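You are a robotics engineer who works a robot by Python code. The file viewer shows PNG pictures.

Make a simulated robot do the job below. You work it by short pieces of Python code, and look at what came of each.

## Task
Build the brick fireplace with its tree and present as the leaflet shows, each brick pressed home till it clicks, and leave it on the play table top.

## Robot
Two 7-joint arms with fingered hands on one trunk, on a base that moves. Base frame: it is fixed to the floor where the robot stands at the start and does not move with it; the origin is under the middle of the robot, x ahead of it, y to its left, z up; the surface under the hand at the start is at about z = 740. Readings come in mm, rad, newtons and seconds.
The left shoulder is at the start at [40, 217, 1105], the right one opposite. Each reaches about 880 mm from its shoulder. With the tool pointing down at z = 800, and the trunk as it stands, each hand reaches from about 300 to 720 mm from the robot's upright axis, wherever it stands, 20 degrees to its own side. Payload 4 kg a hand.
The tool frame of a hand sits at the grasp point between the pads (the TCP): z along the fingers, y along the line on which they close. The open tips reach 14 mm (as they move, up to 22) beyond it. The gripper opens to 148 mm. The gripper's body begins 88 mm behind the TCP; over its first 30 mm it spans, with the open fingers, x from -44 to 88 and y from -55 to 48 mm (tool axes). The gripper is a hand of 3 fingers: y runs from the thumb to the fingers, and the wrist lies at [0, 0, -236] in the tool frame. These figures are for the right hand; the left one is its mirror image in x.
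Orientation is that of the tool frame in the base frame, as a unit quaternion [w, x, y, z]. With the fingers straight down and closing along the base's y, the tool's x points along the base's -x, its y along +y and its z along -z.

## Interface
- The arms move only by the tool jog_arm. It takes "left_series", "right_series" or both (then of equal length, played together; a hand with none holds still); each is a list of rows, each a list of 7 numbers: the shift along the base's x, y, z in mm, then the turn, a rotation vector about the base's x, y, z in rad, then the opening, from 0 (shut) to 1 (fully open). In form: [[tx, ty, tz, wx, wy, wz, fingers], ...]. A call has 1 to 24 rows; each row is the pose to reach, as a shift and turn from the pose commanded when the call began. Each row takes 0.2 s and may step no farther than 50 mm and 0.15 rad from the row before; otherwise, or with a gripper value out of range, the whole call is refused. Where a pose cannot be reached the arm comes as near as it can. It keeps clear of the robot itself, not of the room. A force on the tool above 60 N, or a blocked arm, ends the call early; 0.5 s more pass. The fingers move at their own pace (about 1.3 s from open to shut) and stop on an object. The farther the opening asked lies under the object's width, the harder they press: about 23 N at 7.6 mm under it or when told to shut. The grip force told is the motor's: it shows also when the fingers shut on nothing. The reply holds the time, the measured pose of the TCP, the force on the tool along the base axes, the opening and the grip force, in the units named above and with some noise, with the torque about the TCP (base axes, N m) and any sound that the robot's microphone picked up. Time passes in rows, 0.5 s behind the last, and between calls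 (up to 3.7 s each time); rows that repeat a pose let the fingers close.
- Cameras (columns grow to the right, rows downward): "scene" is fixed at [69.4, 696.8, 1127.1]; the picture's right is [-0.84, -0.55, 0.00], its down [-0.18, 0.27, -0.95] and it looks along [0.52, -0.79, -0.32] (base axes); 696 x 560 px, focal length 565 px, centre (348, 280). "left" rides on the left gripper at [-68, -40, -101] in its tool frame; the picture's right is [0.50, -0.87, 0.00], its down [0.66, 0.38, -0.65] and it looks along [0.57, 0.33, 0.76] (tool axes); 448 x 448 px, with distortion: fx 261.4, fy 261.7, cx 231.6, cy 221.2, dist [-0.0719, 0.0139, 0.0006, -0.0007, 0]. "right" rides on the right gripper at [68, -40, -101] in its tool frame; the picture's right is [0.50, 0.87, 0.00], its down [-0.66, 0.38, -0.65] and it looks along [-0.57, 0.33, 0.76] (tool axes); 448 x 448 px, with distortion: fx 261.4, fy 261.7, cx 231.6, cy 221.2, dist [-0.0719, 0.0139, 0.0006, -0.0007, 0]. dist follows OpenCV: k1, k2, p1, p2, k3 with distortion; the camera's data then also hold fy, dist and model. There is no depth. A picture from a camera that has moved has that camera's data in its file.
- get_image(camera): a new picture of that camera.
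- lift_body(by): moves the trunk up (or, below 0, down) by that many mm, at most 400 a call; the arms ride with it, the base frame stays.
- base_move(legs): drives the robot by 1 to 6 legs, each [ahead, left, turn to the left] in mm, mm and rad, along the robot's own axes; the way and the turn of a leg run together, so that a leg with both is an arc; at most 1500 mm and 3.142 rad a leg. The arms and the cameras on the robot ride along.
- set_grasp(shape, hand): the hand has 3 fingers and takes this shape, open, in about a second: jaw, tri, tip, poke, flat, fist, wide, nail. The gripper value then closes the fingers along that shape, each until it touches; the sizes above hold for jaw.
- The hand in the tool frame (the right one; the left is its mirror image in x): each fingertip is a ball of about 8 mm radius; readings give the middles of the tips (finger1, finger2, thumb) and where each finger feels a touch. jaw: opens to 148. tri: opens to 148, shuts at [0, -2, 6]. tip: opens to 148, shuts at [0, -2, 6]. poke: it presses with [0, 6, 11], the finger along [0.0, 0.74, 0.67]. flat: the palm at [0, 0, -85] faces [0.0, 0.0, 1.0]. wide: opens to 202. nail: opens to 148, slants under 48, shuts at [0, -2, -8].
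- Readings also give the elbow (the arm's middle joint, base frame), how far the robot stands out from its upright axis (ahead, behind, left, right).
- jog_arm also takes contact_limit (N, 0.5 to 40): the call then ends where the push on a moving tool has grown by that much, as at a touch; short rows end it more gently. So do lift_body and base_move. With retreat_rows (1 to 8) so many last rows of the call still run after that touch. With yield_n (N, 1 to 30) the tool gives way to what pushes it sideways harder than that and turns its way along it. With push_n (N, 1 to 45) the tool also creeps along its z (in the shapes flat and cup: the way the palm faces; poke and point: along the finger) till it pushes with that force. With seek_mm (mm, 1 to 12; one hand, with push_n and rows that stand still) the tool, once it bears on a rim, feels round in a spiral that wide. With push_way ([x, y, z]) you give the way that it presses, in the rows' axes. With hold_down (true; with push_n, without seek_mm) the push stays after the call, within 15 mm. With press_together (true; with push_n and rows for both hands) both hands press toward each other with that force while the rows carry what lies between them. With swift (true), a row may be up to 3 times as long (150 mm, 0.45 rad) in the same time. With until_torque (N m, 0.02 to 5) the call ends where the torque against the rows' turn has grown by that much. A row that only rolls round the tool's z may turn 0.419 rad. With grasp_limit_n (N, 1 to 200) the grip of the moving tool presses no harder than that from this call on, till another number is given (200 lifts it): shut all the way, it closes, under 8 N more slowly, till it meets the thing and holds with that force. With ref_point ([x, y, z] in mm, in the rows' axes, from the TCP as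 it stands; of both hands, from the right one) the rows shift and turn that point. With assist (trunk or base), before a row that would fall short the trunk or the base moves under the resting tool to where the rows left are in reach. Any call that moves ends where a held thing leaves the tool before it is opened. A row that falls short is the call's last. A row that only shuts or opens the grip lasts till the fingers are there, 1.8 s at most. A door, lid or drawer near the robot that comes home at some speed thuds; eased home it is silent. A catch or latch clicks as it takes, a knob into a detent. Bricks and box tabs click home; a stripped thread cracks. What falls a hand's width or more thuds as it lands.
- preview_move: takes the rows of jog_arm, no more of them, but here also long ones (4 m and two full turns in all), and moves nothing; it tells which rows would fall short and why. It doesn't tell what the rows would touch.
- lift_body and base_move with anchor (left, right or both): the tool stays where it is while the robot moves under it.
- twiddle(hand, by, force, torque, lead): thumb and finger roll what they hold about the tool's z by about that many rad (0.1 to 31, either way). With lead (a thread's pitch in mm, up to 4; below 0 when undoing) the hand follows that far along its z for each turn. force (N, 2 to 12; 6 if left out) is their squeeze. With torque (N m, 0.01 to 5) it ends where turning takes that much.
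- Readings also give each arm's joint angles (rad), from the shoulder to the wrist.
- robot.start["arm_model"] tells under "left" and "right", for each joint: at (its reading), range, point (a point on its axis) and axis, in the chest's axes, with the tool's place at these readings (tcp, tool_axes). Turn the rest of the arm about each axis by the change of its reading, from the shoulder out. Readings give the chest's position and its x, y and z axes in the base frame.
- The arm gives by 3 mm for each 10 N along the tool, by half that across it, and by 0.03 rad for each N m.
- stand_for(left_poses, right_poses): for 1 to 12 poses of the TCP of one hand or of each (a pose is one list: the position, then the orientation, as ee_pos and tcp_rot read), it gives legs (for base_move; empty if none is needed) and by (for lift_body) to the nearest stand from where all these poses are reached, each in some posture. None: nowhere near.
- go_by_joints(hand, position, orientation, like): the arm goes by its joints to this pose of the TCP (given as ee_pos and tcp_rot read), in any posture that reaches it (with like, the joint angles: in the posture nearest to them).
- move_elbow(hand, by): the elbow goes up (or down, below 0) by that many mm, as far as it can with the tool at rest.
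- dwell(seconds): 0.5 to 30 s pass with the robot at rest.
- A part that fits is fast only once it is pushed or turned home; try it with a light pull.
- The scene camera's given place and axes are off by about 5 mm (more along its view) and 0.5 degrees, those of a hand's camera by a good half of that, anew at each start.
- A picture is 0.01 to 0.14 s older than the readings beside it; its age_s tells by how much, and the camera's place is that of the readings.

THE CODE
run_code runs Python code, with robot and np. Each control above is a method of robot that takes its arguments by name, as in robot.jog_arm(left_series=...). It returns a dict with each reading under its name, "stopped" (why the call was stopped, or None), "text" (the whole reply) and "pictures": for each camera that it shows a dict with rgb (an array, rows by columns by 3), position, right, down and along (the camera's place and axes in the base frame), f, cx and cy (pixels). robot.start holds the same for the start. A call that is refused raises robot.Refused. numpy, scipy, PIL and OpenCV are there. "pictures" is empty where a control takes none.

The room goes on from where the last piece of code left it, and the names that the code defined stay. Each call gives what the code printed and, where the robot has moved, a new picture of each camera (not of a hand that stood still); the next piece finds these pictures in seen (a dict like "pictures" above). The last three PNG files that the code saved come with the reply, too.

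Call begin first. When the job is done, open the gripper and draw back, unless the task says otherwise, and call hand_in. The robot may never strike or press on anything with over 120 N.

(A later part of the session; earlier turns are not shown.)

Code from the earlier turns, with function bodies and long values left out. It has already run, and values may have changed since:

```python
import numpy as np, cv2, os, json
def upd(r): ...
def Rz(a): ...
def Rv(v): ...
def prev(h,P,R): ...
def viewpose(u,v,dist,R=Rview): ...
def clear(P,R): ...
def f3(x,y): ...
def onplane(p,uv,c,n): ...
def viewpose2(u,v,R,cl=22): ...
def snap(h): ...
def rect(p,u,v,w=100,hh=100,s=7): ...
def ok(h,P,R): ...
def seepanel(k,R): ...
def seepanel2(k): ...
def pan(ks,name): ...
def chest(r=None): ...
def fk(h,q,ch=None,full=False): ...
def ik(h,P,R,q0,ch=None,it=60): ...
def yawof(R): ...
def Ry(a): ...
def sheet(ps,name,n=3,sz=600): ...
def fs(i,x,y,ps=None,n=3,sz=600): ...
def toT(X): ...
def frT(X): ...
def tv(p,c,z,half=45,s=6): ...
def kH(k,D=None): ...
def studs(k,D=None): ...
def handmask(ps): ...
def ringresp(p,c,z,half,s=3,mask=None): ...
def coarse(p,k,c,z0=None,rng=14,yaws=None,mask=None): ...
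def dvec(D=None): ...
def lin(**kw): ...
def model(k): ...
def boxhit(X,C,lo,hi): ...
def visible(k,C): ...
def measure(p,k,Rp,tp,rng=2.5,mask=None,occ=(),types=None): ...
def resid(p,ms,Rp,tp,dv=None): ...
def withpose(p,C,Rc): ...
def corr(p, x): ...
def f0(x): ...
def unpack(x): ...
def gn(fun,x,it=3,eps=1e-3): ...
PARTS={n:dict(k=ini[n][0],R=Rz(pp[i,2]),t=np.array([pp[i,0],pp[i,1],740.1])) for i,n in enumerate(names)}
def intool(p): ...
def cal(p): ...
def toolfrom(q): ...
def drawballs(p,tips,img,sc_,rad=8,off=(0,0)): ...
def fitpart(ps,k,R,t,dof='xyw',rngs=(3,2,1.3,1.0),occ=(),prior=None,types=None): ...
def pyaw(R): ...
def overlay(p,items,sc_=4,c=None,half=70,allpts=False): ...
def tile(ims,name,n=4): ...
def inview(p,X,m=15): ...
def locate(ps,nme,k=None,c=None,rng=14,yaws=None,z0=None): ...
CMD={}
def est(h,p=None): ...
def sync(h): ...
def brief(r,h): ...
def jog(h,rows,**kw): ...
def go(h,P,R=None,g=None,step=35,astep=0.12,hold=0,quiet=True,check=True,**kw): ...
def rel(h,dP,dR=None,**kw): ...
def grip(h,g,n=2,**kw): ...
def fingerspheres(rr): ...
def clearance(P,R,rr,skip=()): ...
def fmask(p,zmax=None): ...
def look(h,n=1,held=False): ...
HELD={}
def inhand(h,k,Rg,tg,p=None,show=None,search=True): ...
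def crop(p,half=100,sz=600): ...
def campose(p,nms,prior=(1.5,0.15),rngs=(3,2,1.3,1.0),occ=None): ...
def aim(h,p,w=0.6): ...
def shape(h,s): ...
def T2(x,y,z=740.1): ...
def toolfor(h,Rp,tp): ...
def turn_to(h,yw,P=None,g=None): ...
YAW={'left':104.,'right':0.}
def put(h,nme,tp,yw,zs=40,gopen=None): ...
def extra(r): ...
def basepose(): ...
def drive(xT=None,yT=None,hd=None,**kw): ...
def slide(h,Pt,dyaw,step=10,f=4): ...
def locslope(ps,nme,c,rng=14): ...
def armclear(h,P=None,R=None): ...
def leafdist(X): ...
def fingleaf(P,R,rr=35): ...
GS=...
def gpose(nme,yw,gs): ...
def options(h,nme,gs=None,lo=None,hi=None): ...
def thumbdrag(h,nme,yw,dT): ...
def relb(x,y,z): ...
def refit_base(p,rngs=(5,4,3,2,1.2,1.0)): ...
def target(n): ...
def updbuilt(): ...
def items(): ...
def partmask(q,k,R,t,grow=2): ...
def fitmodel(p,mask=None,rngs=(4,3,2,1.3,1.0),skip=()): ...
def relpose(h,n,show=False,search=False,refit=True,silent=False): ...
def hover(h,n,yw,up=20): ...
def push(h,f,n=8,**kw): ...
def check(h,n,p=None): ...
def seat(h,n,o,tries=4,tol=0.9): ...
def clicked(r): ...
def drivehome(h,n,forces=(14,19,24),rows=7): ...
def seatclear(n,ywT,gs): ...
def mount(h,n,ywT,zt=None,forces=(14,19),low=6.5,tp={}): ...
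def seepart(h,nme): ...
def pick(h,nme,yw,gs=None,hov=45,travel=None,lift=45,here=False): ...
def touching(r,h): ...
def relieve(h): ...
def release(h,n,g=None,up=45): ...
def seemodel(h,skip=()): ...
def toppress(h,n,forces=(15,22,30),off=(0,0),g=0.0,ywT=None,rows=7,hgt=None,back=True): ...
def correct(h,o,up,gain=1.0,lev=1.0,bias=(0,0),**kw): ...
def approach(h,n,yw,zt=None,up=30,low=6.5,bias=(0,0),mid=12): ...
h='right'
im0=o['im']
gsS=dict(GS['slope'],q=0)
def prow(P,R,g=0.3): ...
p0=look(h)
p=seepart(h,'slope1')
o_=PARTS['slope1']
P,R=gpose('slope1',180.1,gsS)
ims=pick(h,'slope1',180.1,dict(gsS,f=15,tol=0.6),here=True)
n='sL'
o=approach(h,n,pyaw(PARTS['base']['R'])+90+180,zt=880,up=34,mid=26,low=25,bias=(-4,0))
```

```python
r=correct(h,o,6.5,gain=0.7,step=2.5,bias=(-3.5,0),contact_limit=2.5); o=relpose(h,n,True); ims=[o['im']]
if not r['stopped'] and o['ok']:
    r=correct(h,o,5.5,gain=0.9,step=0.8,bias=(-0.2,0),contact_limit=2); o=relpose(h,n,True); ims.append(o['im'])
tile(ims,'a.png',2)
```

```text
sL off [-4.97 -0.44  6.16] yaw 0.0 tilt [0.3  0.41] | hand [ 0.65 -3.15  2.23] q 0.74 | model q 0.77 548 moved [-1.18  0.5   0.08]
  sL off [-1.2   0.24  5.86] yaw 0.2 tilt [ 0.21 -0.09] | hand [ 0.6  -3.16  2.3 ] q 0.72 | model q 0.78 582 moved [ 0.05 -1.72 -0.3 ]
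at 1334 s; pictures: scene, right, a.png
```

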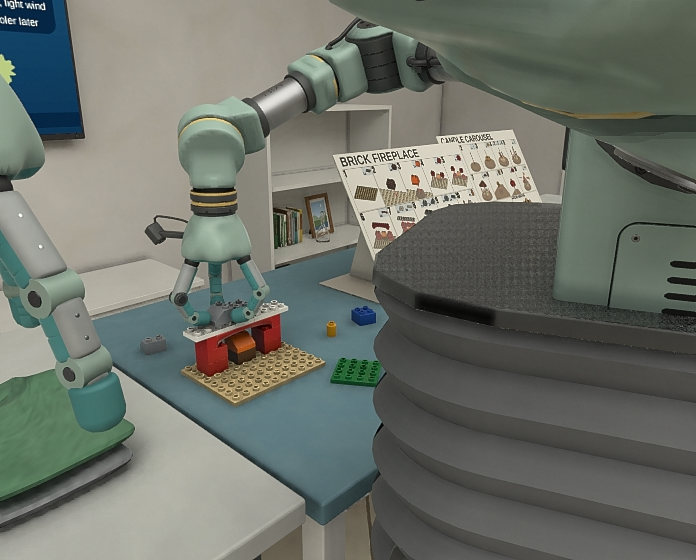

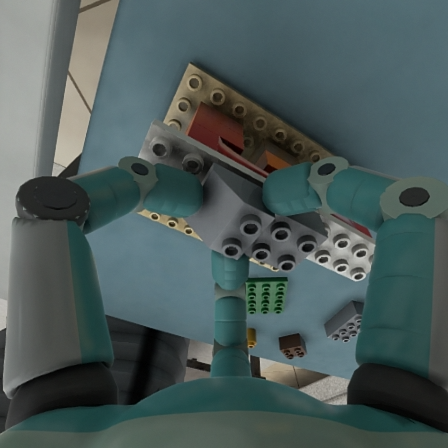

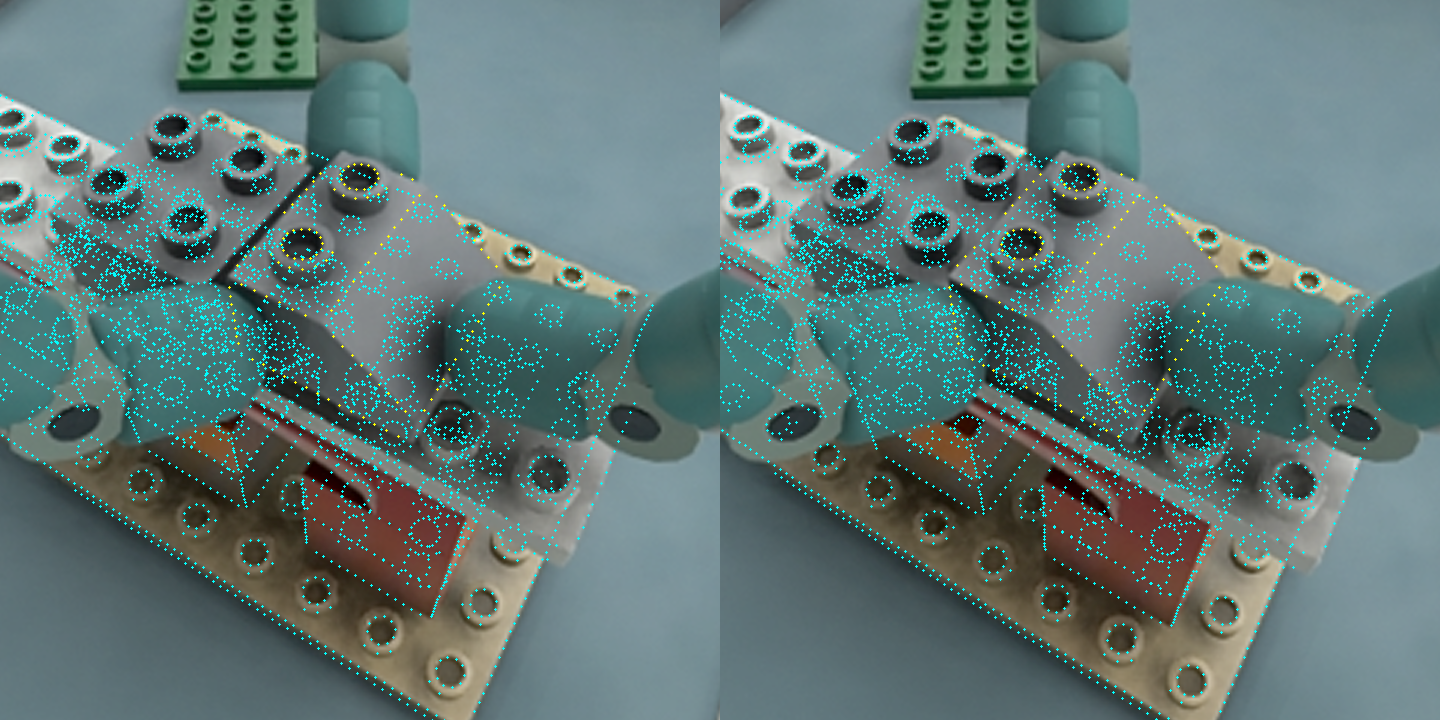

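```python
r=correct(h,o,4.7,gain=1.0,step=0.6,contact_limit=2); o=relpose(h,n,True); ims=[o['im']]
if o['ok']:
    r=correct(h,o,-1,gain=0.7,step=0.6,contact_limit=3); o=relpose(h,n,True); ims.append(o['im'])
print(r[h+'_touch'])
tile(ims,'a.png',2)
```

```text
sL off [-0.76  0.21  4.47] yaw 0.0 tilt [0.29 0.  ] | hand [ 0.63 -3.18  2.31] q 0.73 | model q 0.8 588 moved [-0.68 -0.45  0.04]
r t=1337 P [616.9 189.5 818.4] yaw 169.9 [1.27 0.  ] F [0.6, 0.5, -0.7] w 33.8 gf 14.6 ["stopped in row 6 (right hand): the force on the tool changed by as much as was asked; the commanded pose now lies on the row's line, as far along as the tool got"]
  sL off [-0.8   0.23  4.26] yaw -0.1 tilt [0.57 0.44] | hand [ 0.58 -2.88  2.26] q 0.72 | model q 0.78 581 moved [-0.19 -1.07 -0.14]
[[16.3, 13.3, -3.3], [-15.3, 12.0, -3.3], [-1.0, -17.6, -2.1]]
at 1337 s; pictures: scene, a.png
```

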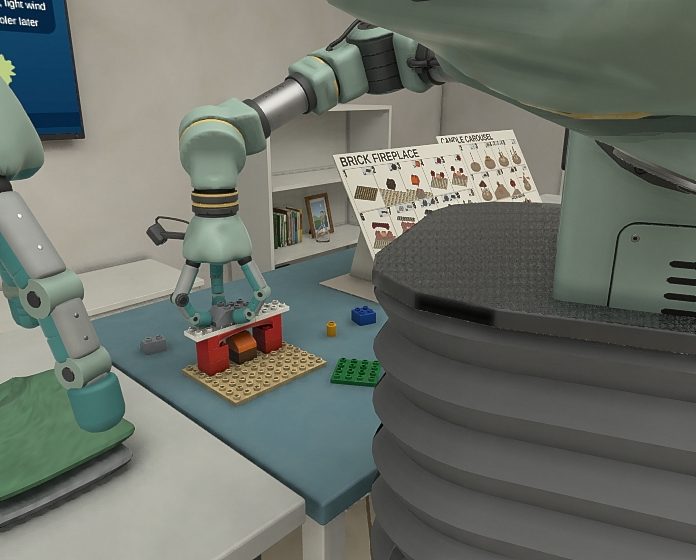

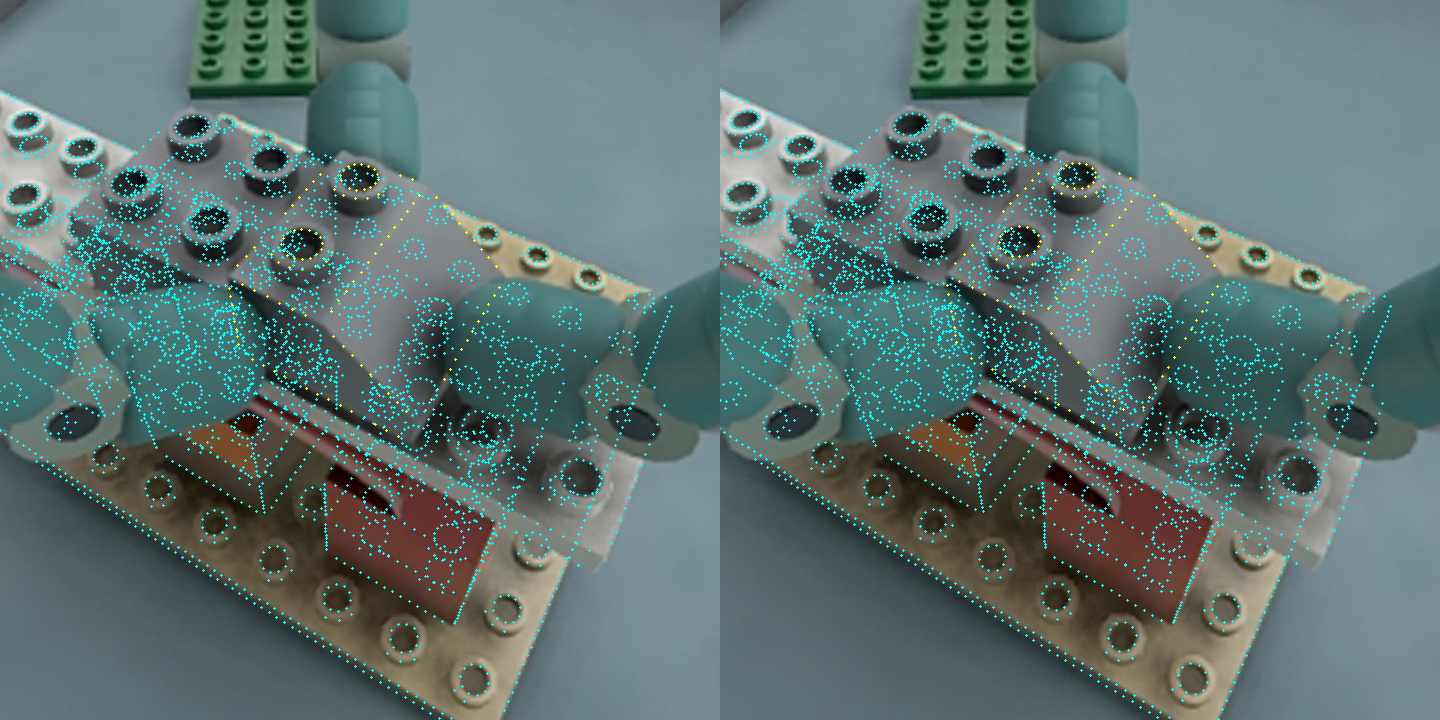

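```python
Rb=PARTS['base']['R']; v=Rb@[1.3,-0.2,0]
rows=[[0,0,0,0,0,0,0]]*2+[list(v*f)+[0,0,0,0] for f in (0.33,0.66,1,1,1)]
r=jog(h,rows,push_n=4); brief(r,h); print(r[h+'_touch'])
o=relpose(h,n,True); tile([o['im']],'a.png')
```

```text
r t=1339 P [616.7 189.5 818.2] yaw 169.8 [1.56 0.67] F [0.8, 0.65, 3.91] w 33.9 gf 15.1 []
[[16.1, 13.9, -3.7], [-15.6, 13.6, -3.2], [-1.3, -18.0, -2.3]]
  sL off [-1.06  0.14  4.17] yaw -0.1 tilt [0.11 0.51] | hand [ 0.58 -2.86  2.18] q 0.73 | model q 0.79 592 moved [-0.27  0.59 -0.08]
at 1339 s; pictures: scene, a.png
```

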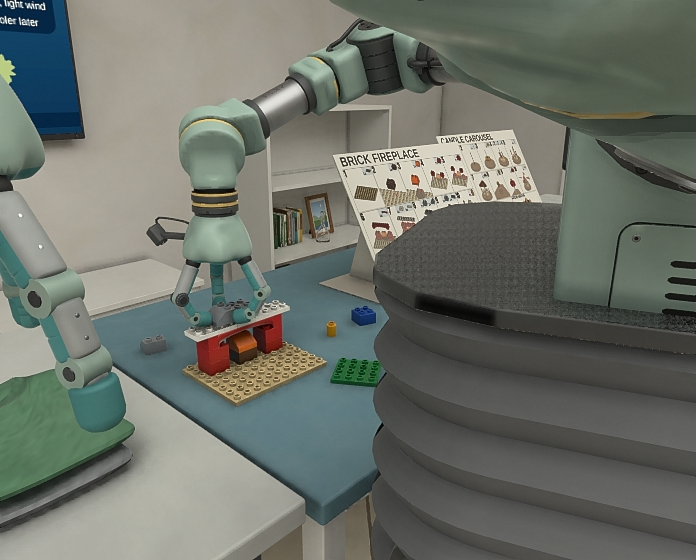

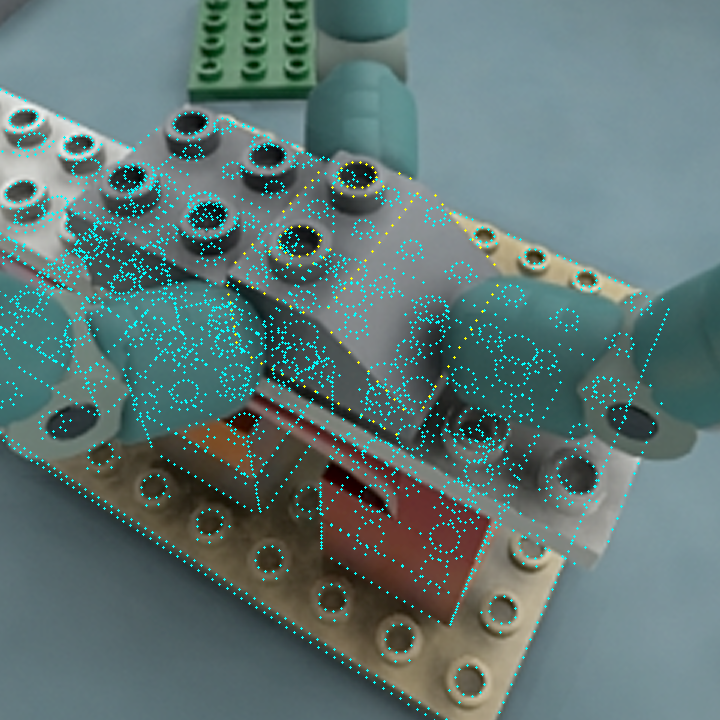

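```python
relieve(h); o=relpose(h,n)
k,Rh,th=HELD[h]
r=grip(h,0.33,4); print(r[h+'_touch'], r[h+'_grip_width'])
o2=relpose(h,n,True); im0=o2['im']
tile([im0],'a.png')
```

```text
sL off [-0.94 -0.03  5.35] yaw 0.2 tilt [ 0.04 -0.25] | hand [ 0.64 -2.63  2.55] q 0.74 | model q 0.8 591 moved [ 0.03 -1.61  0.02]
Traceback (most recent call last):
  File "code119", line 3, in <module>
    r=grip(h,0.33,4); print(r[h+'_touch'], r[h+'_grip_width'])
                            ~^^^^^^^^^^^^
KeyError: 'right_touch'
at 1345 s; pictures: scene, right
```

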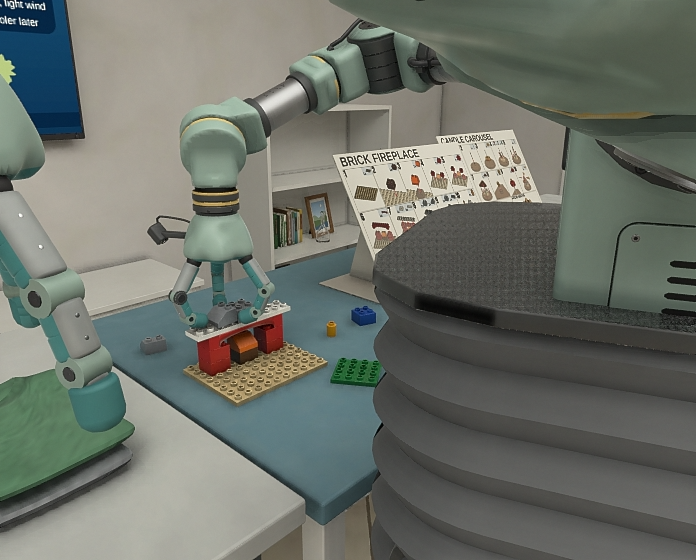

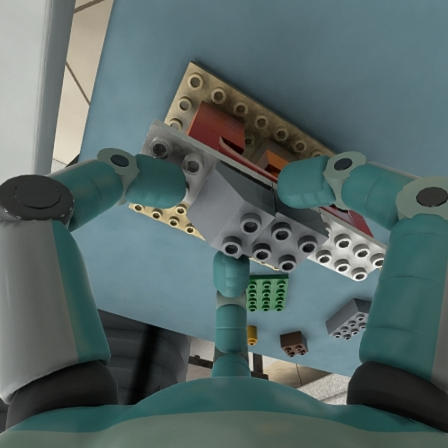

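```python
o=relpose(h,n,True); tile([o['im'],cv2.resize(crop(look(h,2)),(720,720))],'a.png',2)
```

```text
sL off [-0.32  0.23  4.35] yaw 0.2 tilt [-0.03 -3.08] | hand [ 0.89 -2.    3.62] q 0.72 | model q 0.8 629 moved [-0.08 -0.04 -0.02]
at 1345 s; pictures: a.png
```

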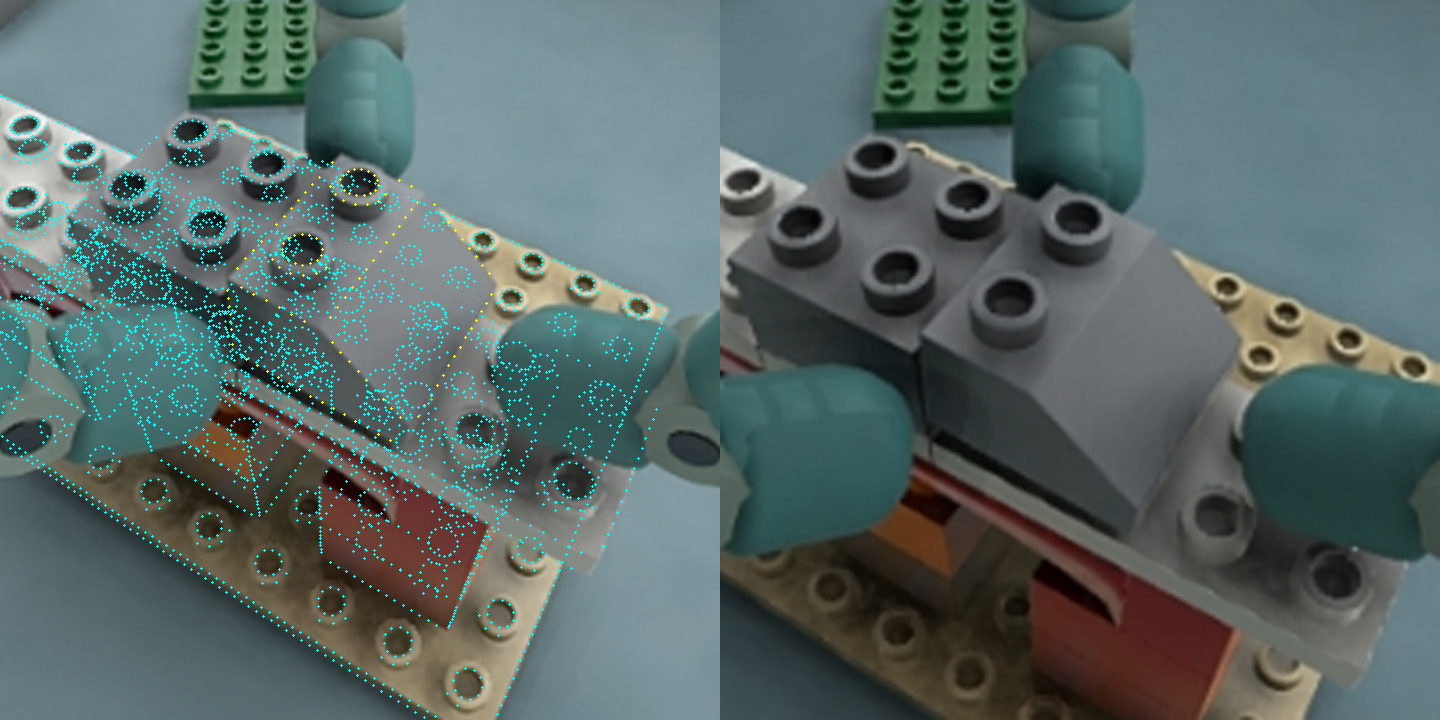

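```python
k,Rh,th=HELD[h]; Rw=CMD[h][1]
want=np.array([0,1.8,2.4])
d_=Rw@(th-want); print(d_)
rel(h,d_,step=1.5,hold=3,contact_limit=3)
HELD[h]=(k,Rh,want); o=relpose(h,n)
r=grip(h,0,7,grasp_limit_n=6); o=relpose(h,n); print(r.get(h+'_touch'),r[h+'_fingertips'])
r=grip(h,0,3,grasp_limit_n=14); o=relpose(h,n,True); print(r.get(h+'_touch'),r[h+'_fingertips'],r[h+'_mean force'])
tile([o['im'],cv2.resize(crop(look(h,2)),(720,720))],'a.png',2)
```

```text
[ 1.54  3.62 -1.14]
  sL off [ 0.33 -0.37  3.64] yaw 0.4 tilt [-0.2  -3.77] | hand [-1.41  2.92  2.37] q 0.73 | model q 0.84 615 moved [-1.81  1.29 -0.09]
  sL off [-0.04 -0.11  4.39] yaw 0.0 tilt [-0.76 -7.05] | hand [-0.67  2.53  1.66] q 0.75 | model q 0.8 558 moved [ 0.4  -0.15 -0.11]
[[15.7, 11.8, -6.1], [-18.2, 13.3, -6.1], [-4.3, -13.7, -1.7]] [[21.6, 11.2, -8.9], [-22.7, 12.7, -8.9], [-0.9, -18.2, -9.0]]
  sL off [-0.32  0.    4.78] yaw 0.2 tilt [ -0.84 -12.97] | hand [-0.62  4.05  1.78] q 0.79 | model q 0.8 548 moved [ 1.02 -2.53  0.07]
[[14.3, 9.9, -5.1], [-17.1, 11.0, -6.0], [0.8, -9.8, -4.5]] [[21.2, 8.9, -9.3], [-21.8, 10.0, -8.7], [0.6, -14.9, -11.9]] [-0.12, 0.28, 0.89]
at 1350 s; pictures: scene, right, a.png
```

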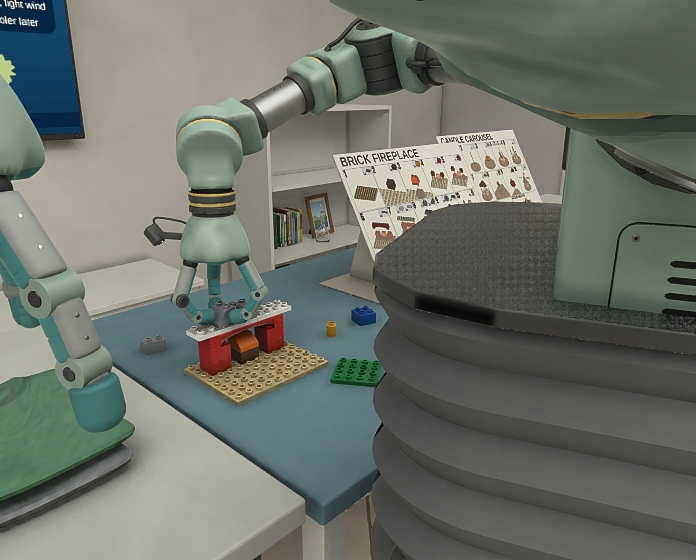

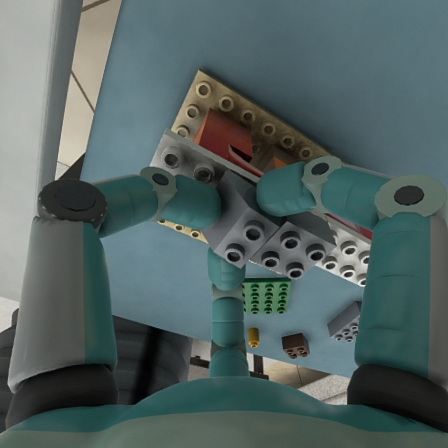

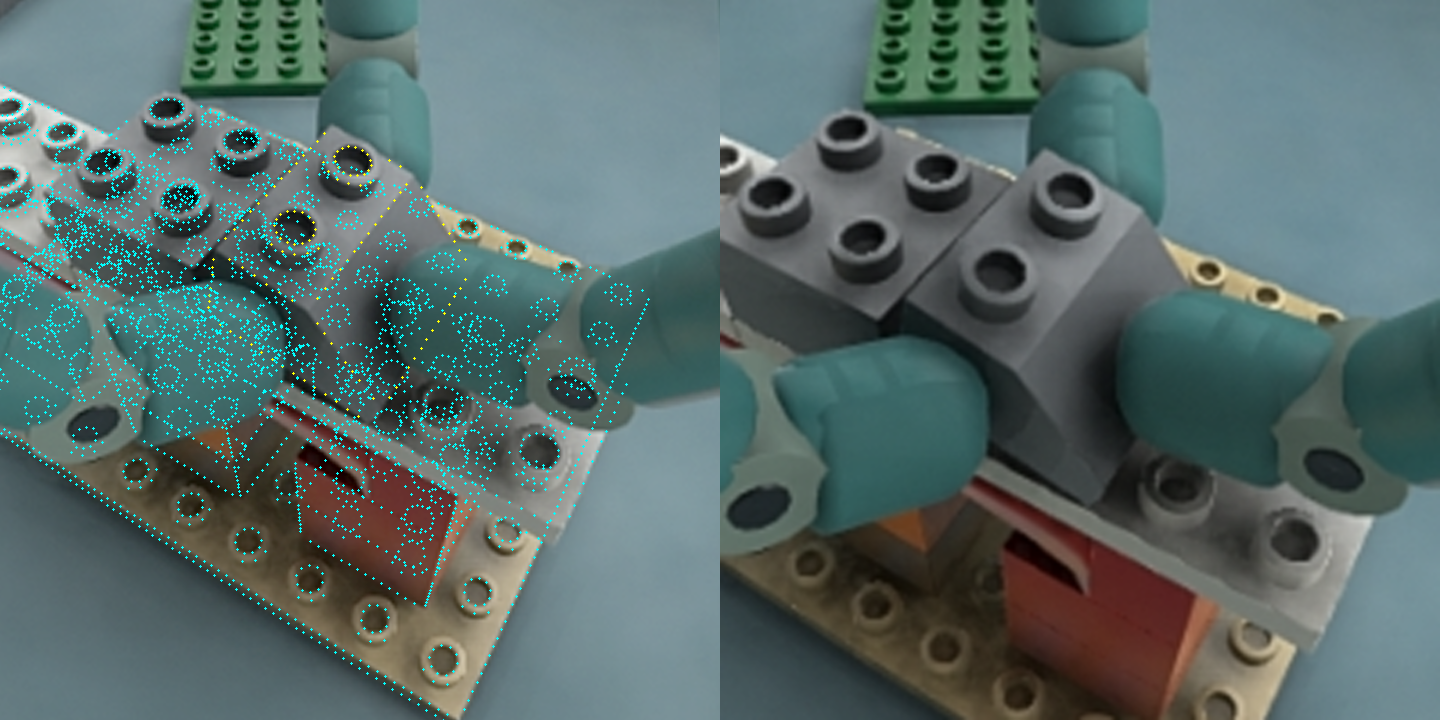

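```python
r=grip(h,0.33,4); print(r.get(h+'_touch'))
o=relpose(h,n); o=relpose(h,n,True)
tile([o['im'],cv2.resize(crop(look(h,2)),(720,720))],'a.png',2)
```

```text
None
  sL off [-0.37  0.25  4.83] yaw 0.5 tilt [ -0.74 -10.68] | hand [-0.46  3.93  1.19] q 0.74 | model q 0.85 609 moved [-0.98  0.85 -0.07]
  sL off [-0.41  0.29  4.89] yaw 0.5 tilt [ -0.76 -10.66] | hand [-0.42  3.9   1.13] q 0.75 | model q 0.85 609 moved [ 0.01 -0.    0.  ]
at 1352 s; pictures: scene, right, a.png
```

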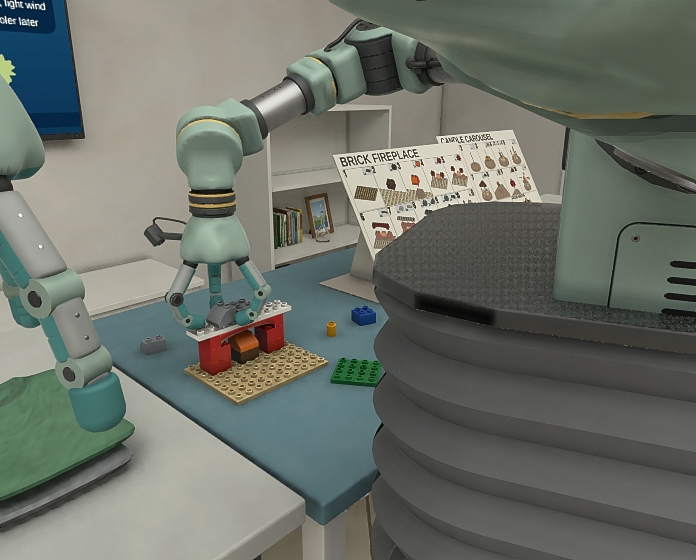

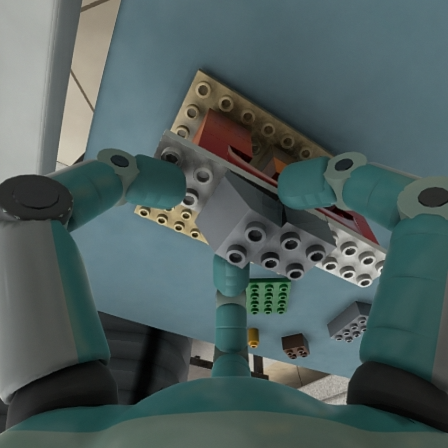

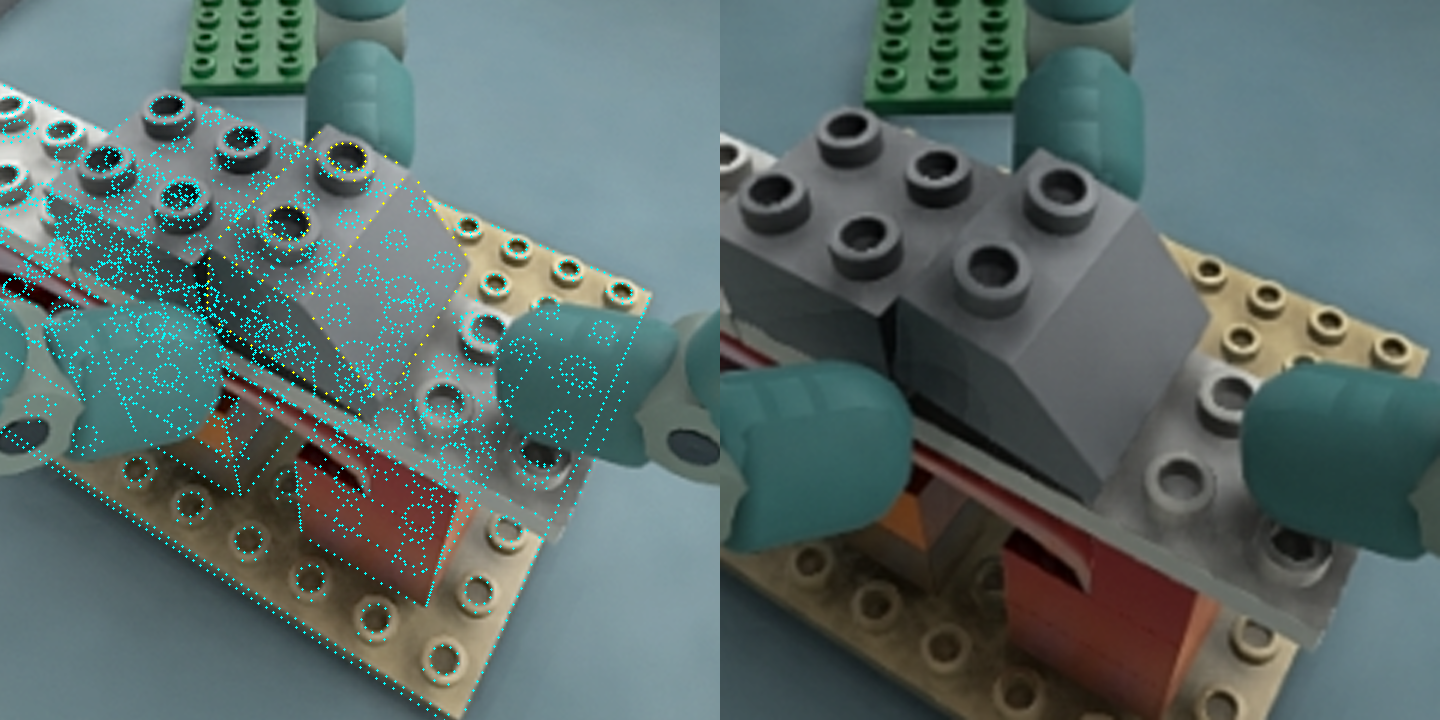

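```python
release(h,n,0.33)
done,im=toppress(h,n,off=(2.5,0),forces=(5,),hgt=28,back=False)
p=look(h,2); im2=check(h,n,p)
tile([im,im2],'a.png',2)
```

```text
r t=1371 P [614.7 186.6 853.3] yaw 169.7 [-0.33  0.15] F [-0.6, 0.6, 1.4] w 0.1 gf 8.7 ["stopped in row 13 (right hand): the force on the tool changed by as much as was asked; the commanded pose now lies on the row's line, as far along as the tool got"]
r t=1372 P [613.8 186.9 852.5] yaw 169.7 [-0.33  0.15] F [-1.1, -0.54, 4.56] w 0.1 gf 7.6 []
    None [-0.02, 0.04, -0.03]
NO CLICK sL
  check sL [ 0.77 -1.16  0.32] yaw 0.4 tilt [-0.33  0.22] q 1.0 [1.16 0.51 2.68 2.45 2.59 1.15] model q 0.76 moved [ 0.73 -0.39  0.03]
at 1373 s; pictures: scene, right, a.png
```

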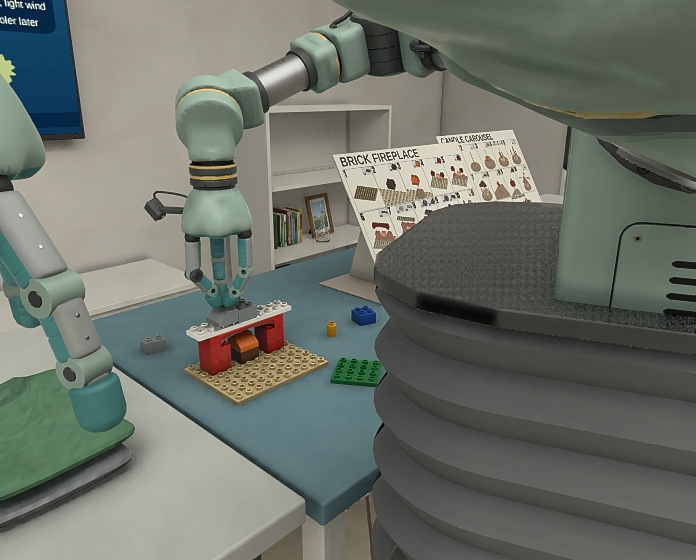

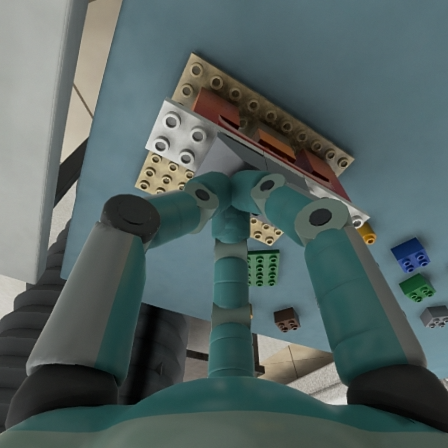

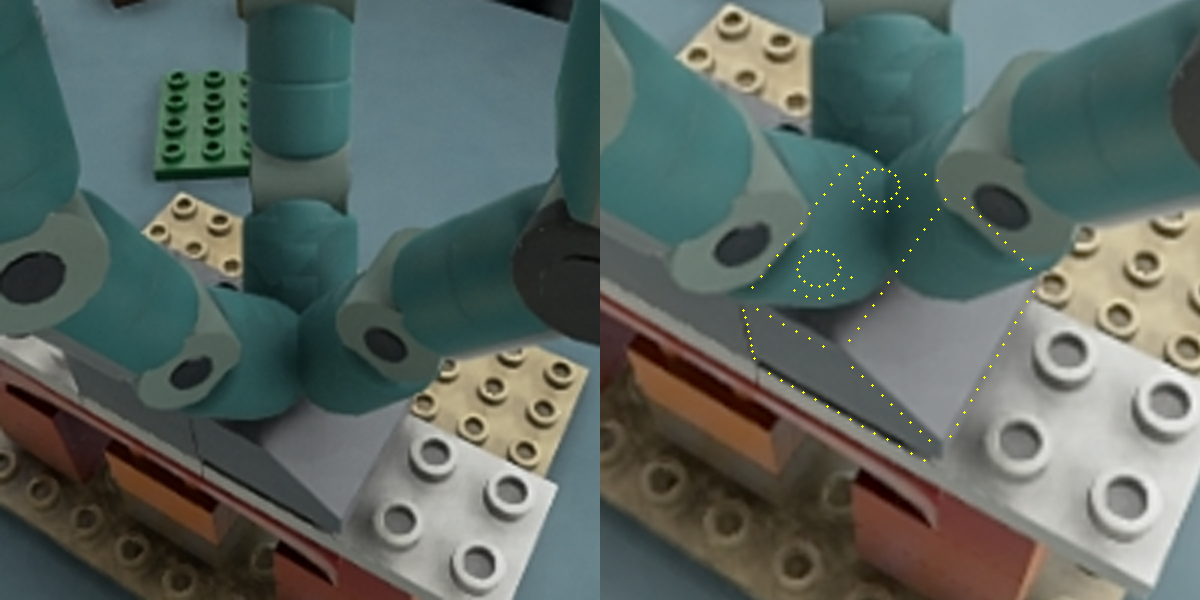

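```python
ims=[]
for f in (12,18,24):
    r=push(h,f,7); ims.append(crop(look(h,2)))
    if clicked(r): break
tile(ims,'a.png',3)
```

```text
r t=1374 P [614.2 185.9 851.3] yaw 169.6 [-0.33  0.15] F [-2.07, -1.67, 9.44] w 0.1 gf 7.9 []
    [None, [-1.9, 1.9, 11.1], None] [-0.07, 0.08, 0.02]
r t=1376 P [613.6 186.8 850.1] yaw 169.6 [-0.23  0.02] F [-2.61, -2.14, 15.52] w 0.1 gf 7.6 ['heard: click']
    [None, [-1.2, 1.9, 10.6], None] [-0.07, 0.11, 0.01]
at 1376 s; pictures: scene, right, a.png
```

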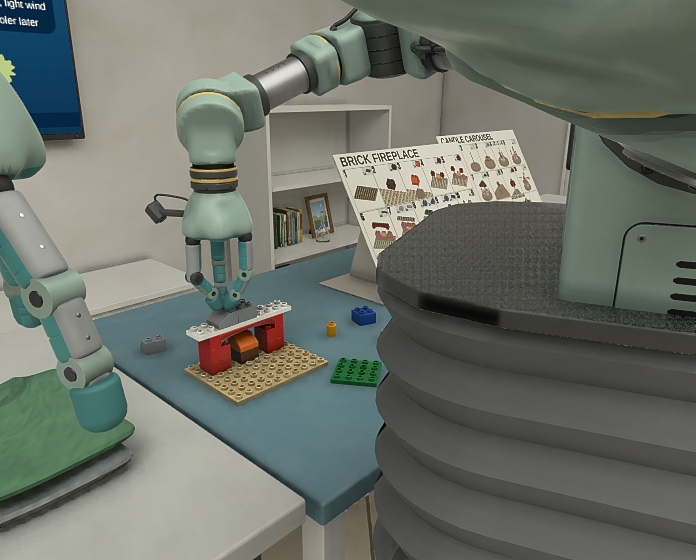

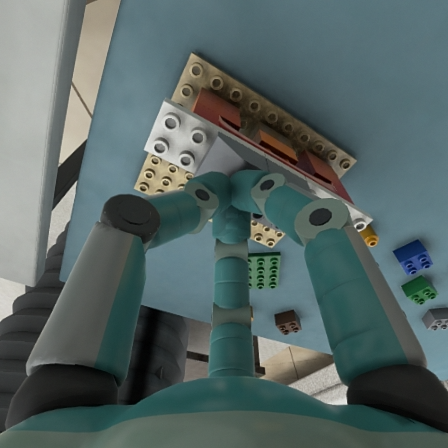

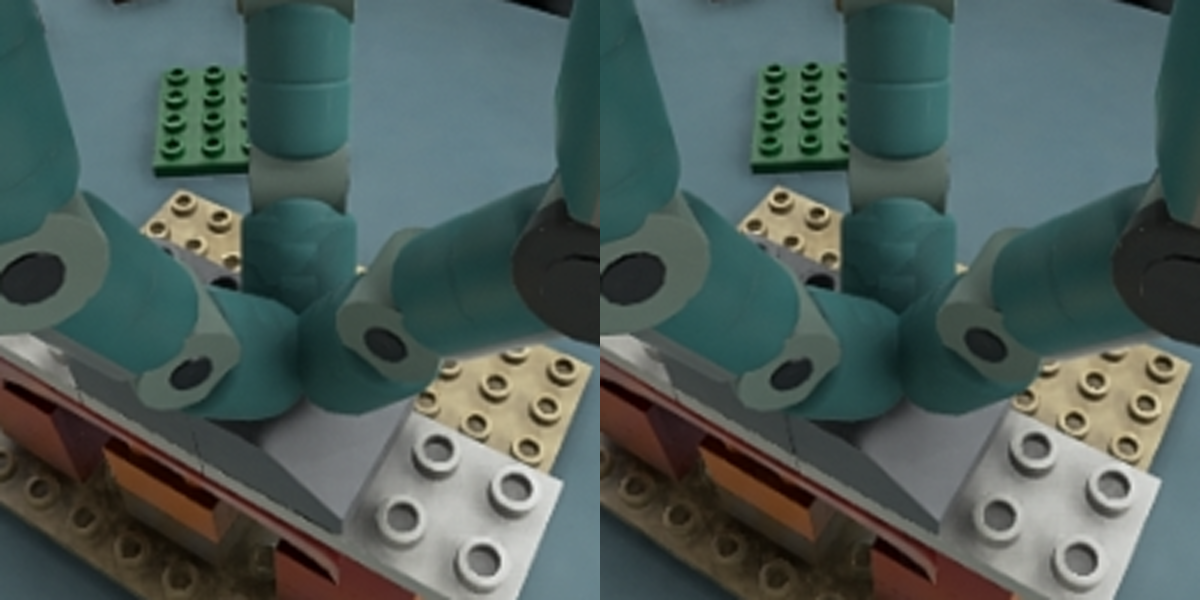

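```python
rel(h,[0,0,14],step=3); rel(h,[0,0,25],step=12,hold=3); sync(h); grip(h,0.45,4)
p=look(h,2); im2=check(h,n,p)
tile([im2,crop(p)],'a.png',2)
```

```text
check sL [ 0.52 -0.64 -0.97] yaw 0.2 tilt [-0.54 -0.74] q 0.97 [0.52 0.22 1.08 0.99 0.89 0.67] model q 0.82 moved [-0.32  0.4  -0.14]
at 1381 s; pictures: scene, right, a.png
```

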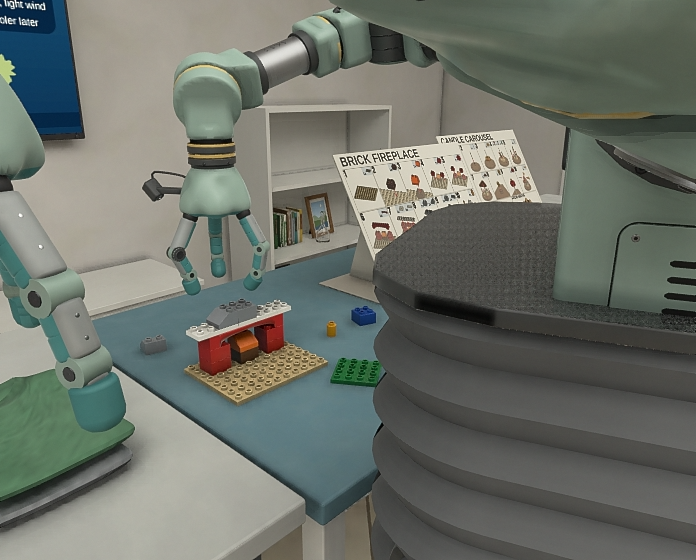

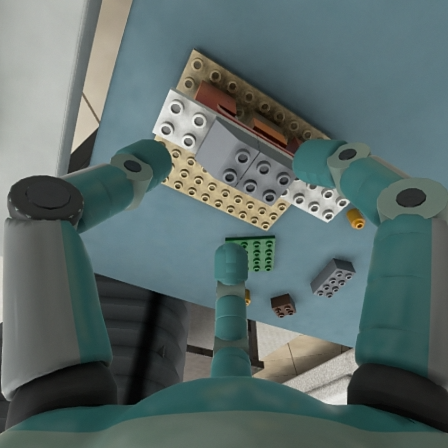

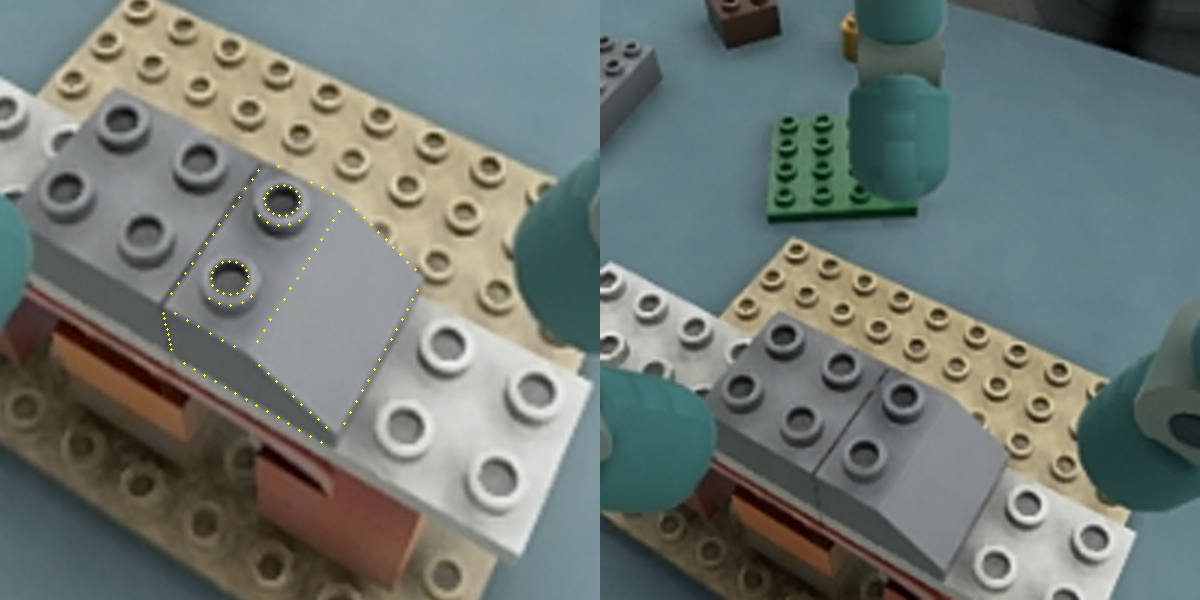

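```python
go(h,[*CMD[h][0][:2],925],step=20)
turn_to(h,70,[CMD[h][0][0]+10,CMD[h][0][1]-120,925])
r=drive(hd=37.5)
print(r['text'][:1500])
gsS=dict(GS['slope'],q=0,y=-1.0,z=2.1,f=12,tol=0.6)
options(h,'slope2',gsS,hi=280)
P,R=gpose('slope2',67.9,gsS); Pc,Rc=CMD[h]
for ex in (0,15):
    v=np.array([np.cos(np.radians(-4.5)),np.sin(np.radians(-4.5)),0])*ex
    print(ex,robot.preview_move(right_series=[prow([P[0]+v[0],P[1]+v[1],900],R),prow(P+v+[0,0,45],R),prow(P+v,R)])['text'])
```

```text
base at T 2 263 37.2 None []
time_s: 1386.8
left_ee_pos: [266.8, 662.3, 991.4]
left_tcp_rot: [-0.008, 1.0, -0.029, -0.001]
left_contact_force: [-0.4, -0.1, 0.1]
left_ft_torque: [0.0, -0.01, -0.01]
left_grip_width: 147.3
left_grip_force: 0.1
left_shape: jaw
left_fingertips: [[-71.0, 42.1, 6.0], [71.5, 41.5, 5.7], [0.5, -82.0, 5.5]]
left_joint angles: [1.915, 1.054, -1.665, 2.274, -1.976, 1.977, 1.614]
left_elbow: [31.6, 830.2, 1209.6]
right_ee_pos: [655.5, 215.7, 922.9]
right_tcp_rot: [0.001, -0.673, 0.739, 0.001]
right_contact_force: [-0.3, -0.8, -0.7]
right_ft_torque: [0.05, 0.0, 0.01]
right_grip_width: 66.0
right_grip_force: 0.1
right_shape: jaw
right_fingertips: [[35.0, 20.7, 6.0], [-35.8, 20.4, 5.8], [0.4, -40.9, 5.6]]
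right_joint angles: [1.939, 0.834, -2.053, 1.686, -1.834, 1.602, 0.85]
right_elbow: [520.5, -29.5, 1223.7]
trunk travel left (down, up): [-311.0, 195.0]
robot x, y, heading: [49.3, 258.0, 0.469]
stands out: [592.0, 276.0, 575.0, 557.0]
chest position: [66.2, 258.3, 1140.1]
chest axes: [[0.8942, 0.4476, -0.0113], [-0.4475, 0.8943, 0.0079], [0.0136, -0.002, 0.9999]]
  yaw 67.9 (rel 41) (63.2, 'base') leaf 339 (209, 14)
0 every row is in reach
right fingertips at the last pose, as now bent (base frame): [[719.0, 180.0, 737.0], [747.0, 246.0, 737.0], [790.0, 190.0, 737.0]]
15 every row is in reach
right fingertips at the last pose, as now bent (base frame): [[734.0, 178.0, 737.0], [762.0, 245.0, 737.0], [805.0, 188.0, 737.0]]
at 1387 s; pictures: scene, right, left
```

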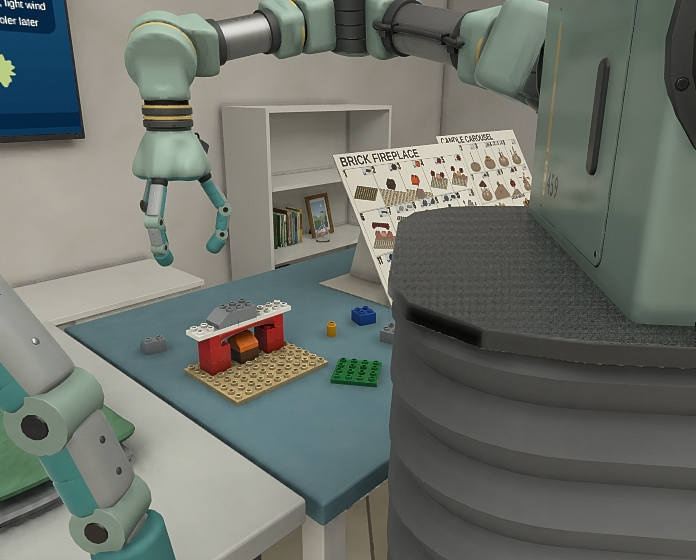

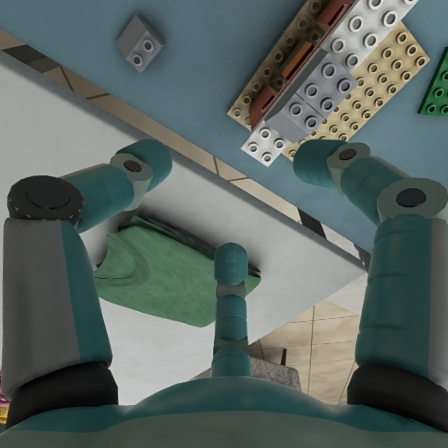

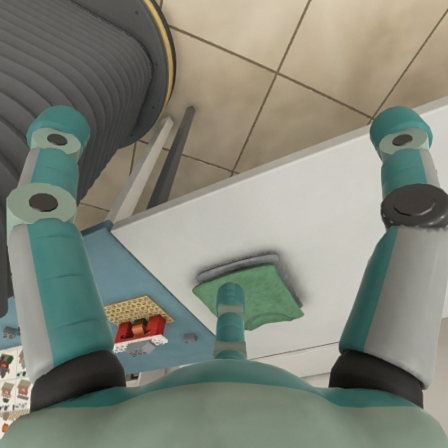

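```python
p=look(h,2); q,info=fitmodel(cal(p),p['mask'],rngs=(6,4,3,2,1.3,1.0)); print(info)
im0=locate([cal(p)],'slope2',rng=10,yaws=67.9+np.arange(-9,10,1.5))
ims=pick(h,'slope2',67.9,gsS,travel=900)
tile([cv2.resize(i,(500,500)) for i in [im0]+ims],'a.png',3)
```

```text
{'x': array([ 1.69,  0.7 ,  0.38, -0.06, -0.05,  0.07]), 'n': 1071, 'q': 0.95, 'sd': array([0.07, 0.04, 0.14])}
slope2 [755.32 204.74 740.1 ] yaw 67.8 1 {'n': 135, 'inl': 111, 'med': 0.16, 'q': 0.69, 'sd': array([0.1 , 0.12, 0.46])}
  at grasp [-1.25  0.93 -0.1 ]
slope2 w 33.3 gf 11.8 [[21.4, 11.8, -9.5], [-20.7, 10.8, -8.2], [-0.1, -23.9, -8.7]] [[15.6, 12.0, -3.2], [-15.1, 11.8, -2.2], [-0.6, -18.6, -2.1]]
in hand slope t [ 0.65 -3.48  1.72] yaw -0.1 tilt [1.86 0.1 ] {'n': 114, 'inl': 109, 'med': 0.14, 'q': 0.8, 'sd': array([0.25, 0.17, 0.33, 0.62, 0.41, 0.41])}
at 1401 s; pictures: scene, right, a.png
```

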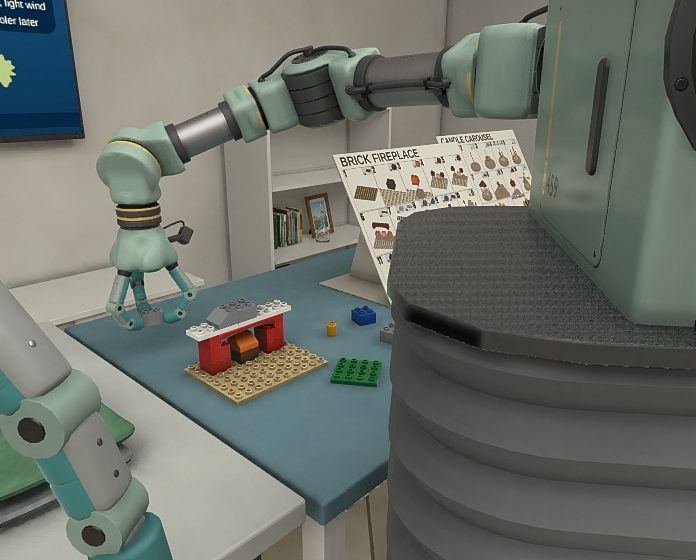

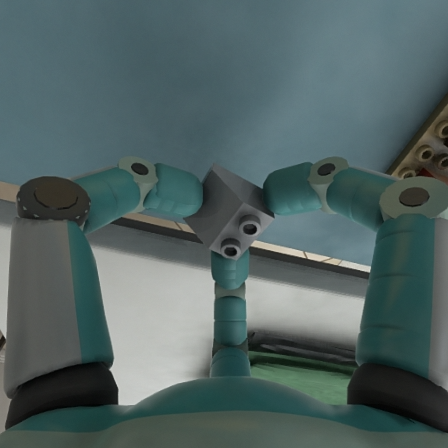

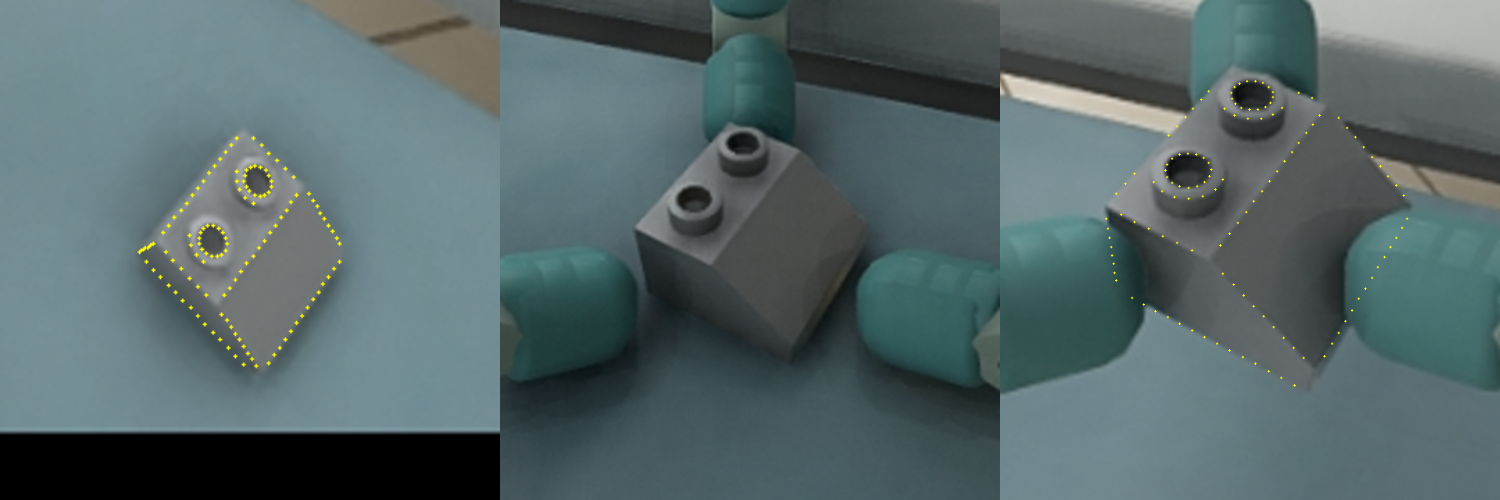

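```python
im0=put(h,'slope2',T2(680,300,740.1),40,zs=20)
print(YAW[h],pyaw(PARTS['slope2']['R']))
gsS=dict(GS['slope'],q=0,y=1.2,z=2.0,f=10,tol=0.6)
options(h,'slope2',gsS,hi=280)
tile([im0],'a.png')
```

```text
r t=1407 P [723.3 176.9 742.8] yaw 39.8 [-1.41 -1.49] F [-0.1, 0.2, 0.4] w 33.5 gf 12.0 ["stopped in row 7 (right hand): the force on the tool changed by as much as was asked; the commanded pose now lies on the row's line, as far along as the tool got"]
slope2 [723.14 172.88 740.1 ] yaw 40.0 1 {'n': 134, 'inl': 123, 'med': 0.14, 'q': 0.74, 'sd': array([0.08, 0.08, 0.38])}
40.0 39.978555650091224
  yaw 40.0 (rel 13) (26.7, 'ARCH') leaf 320 (179, 12)
at 1411 s; pictures: scene, right, a.png
```

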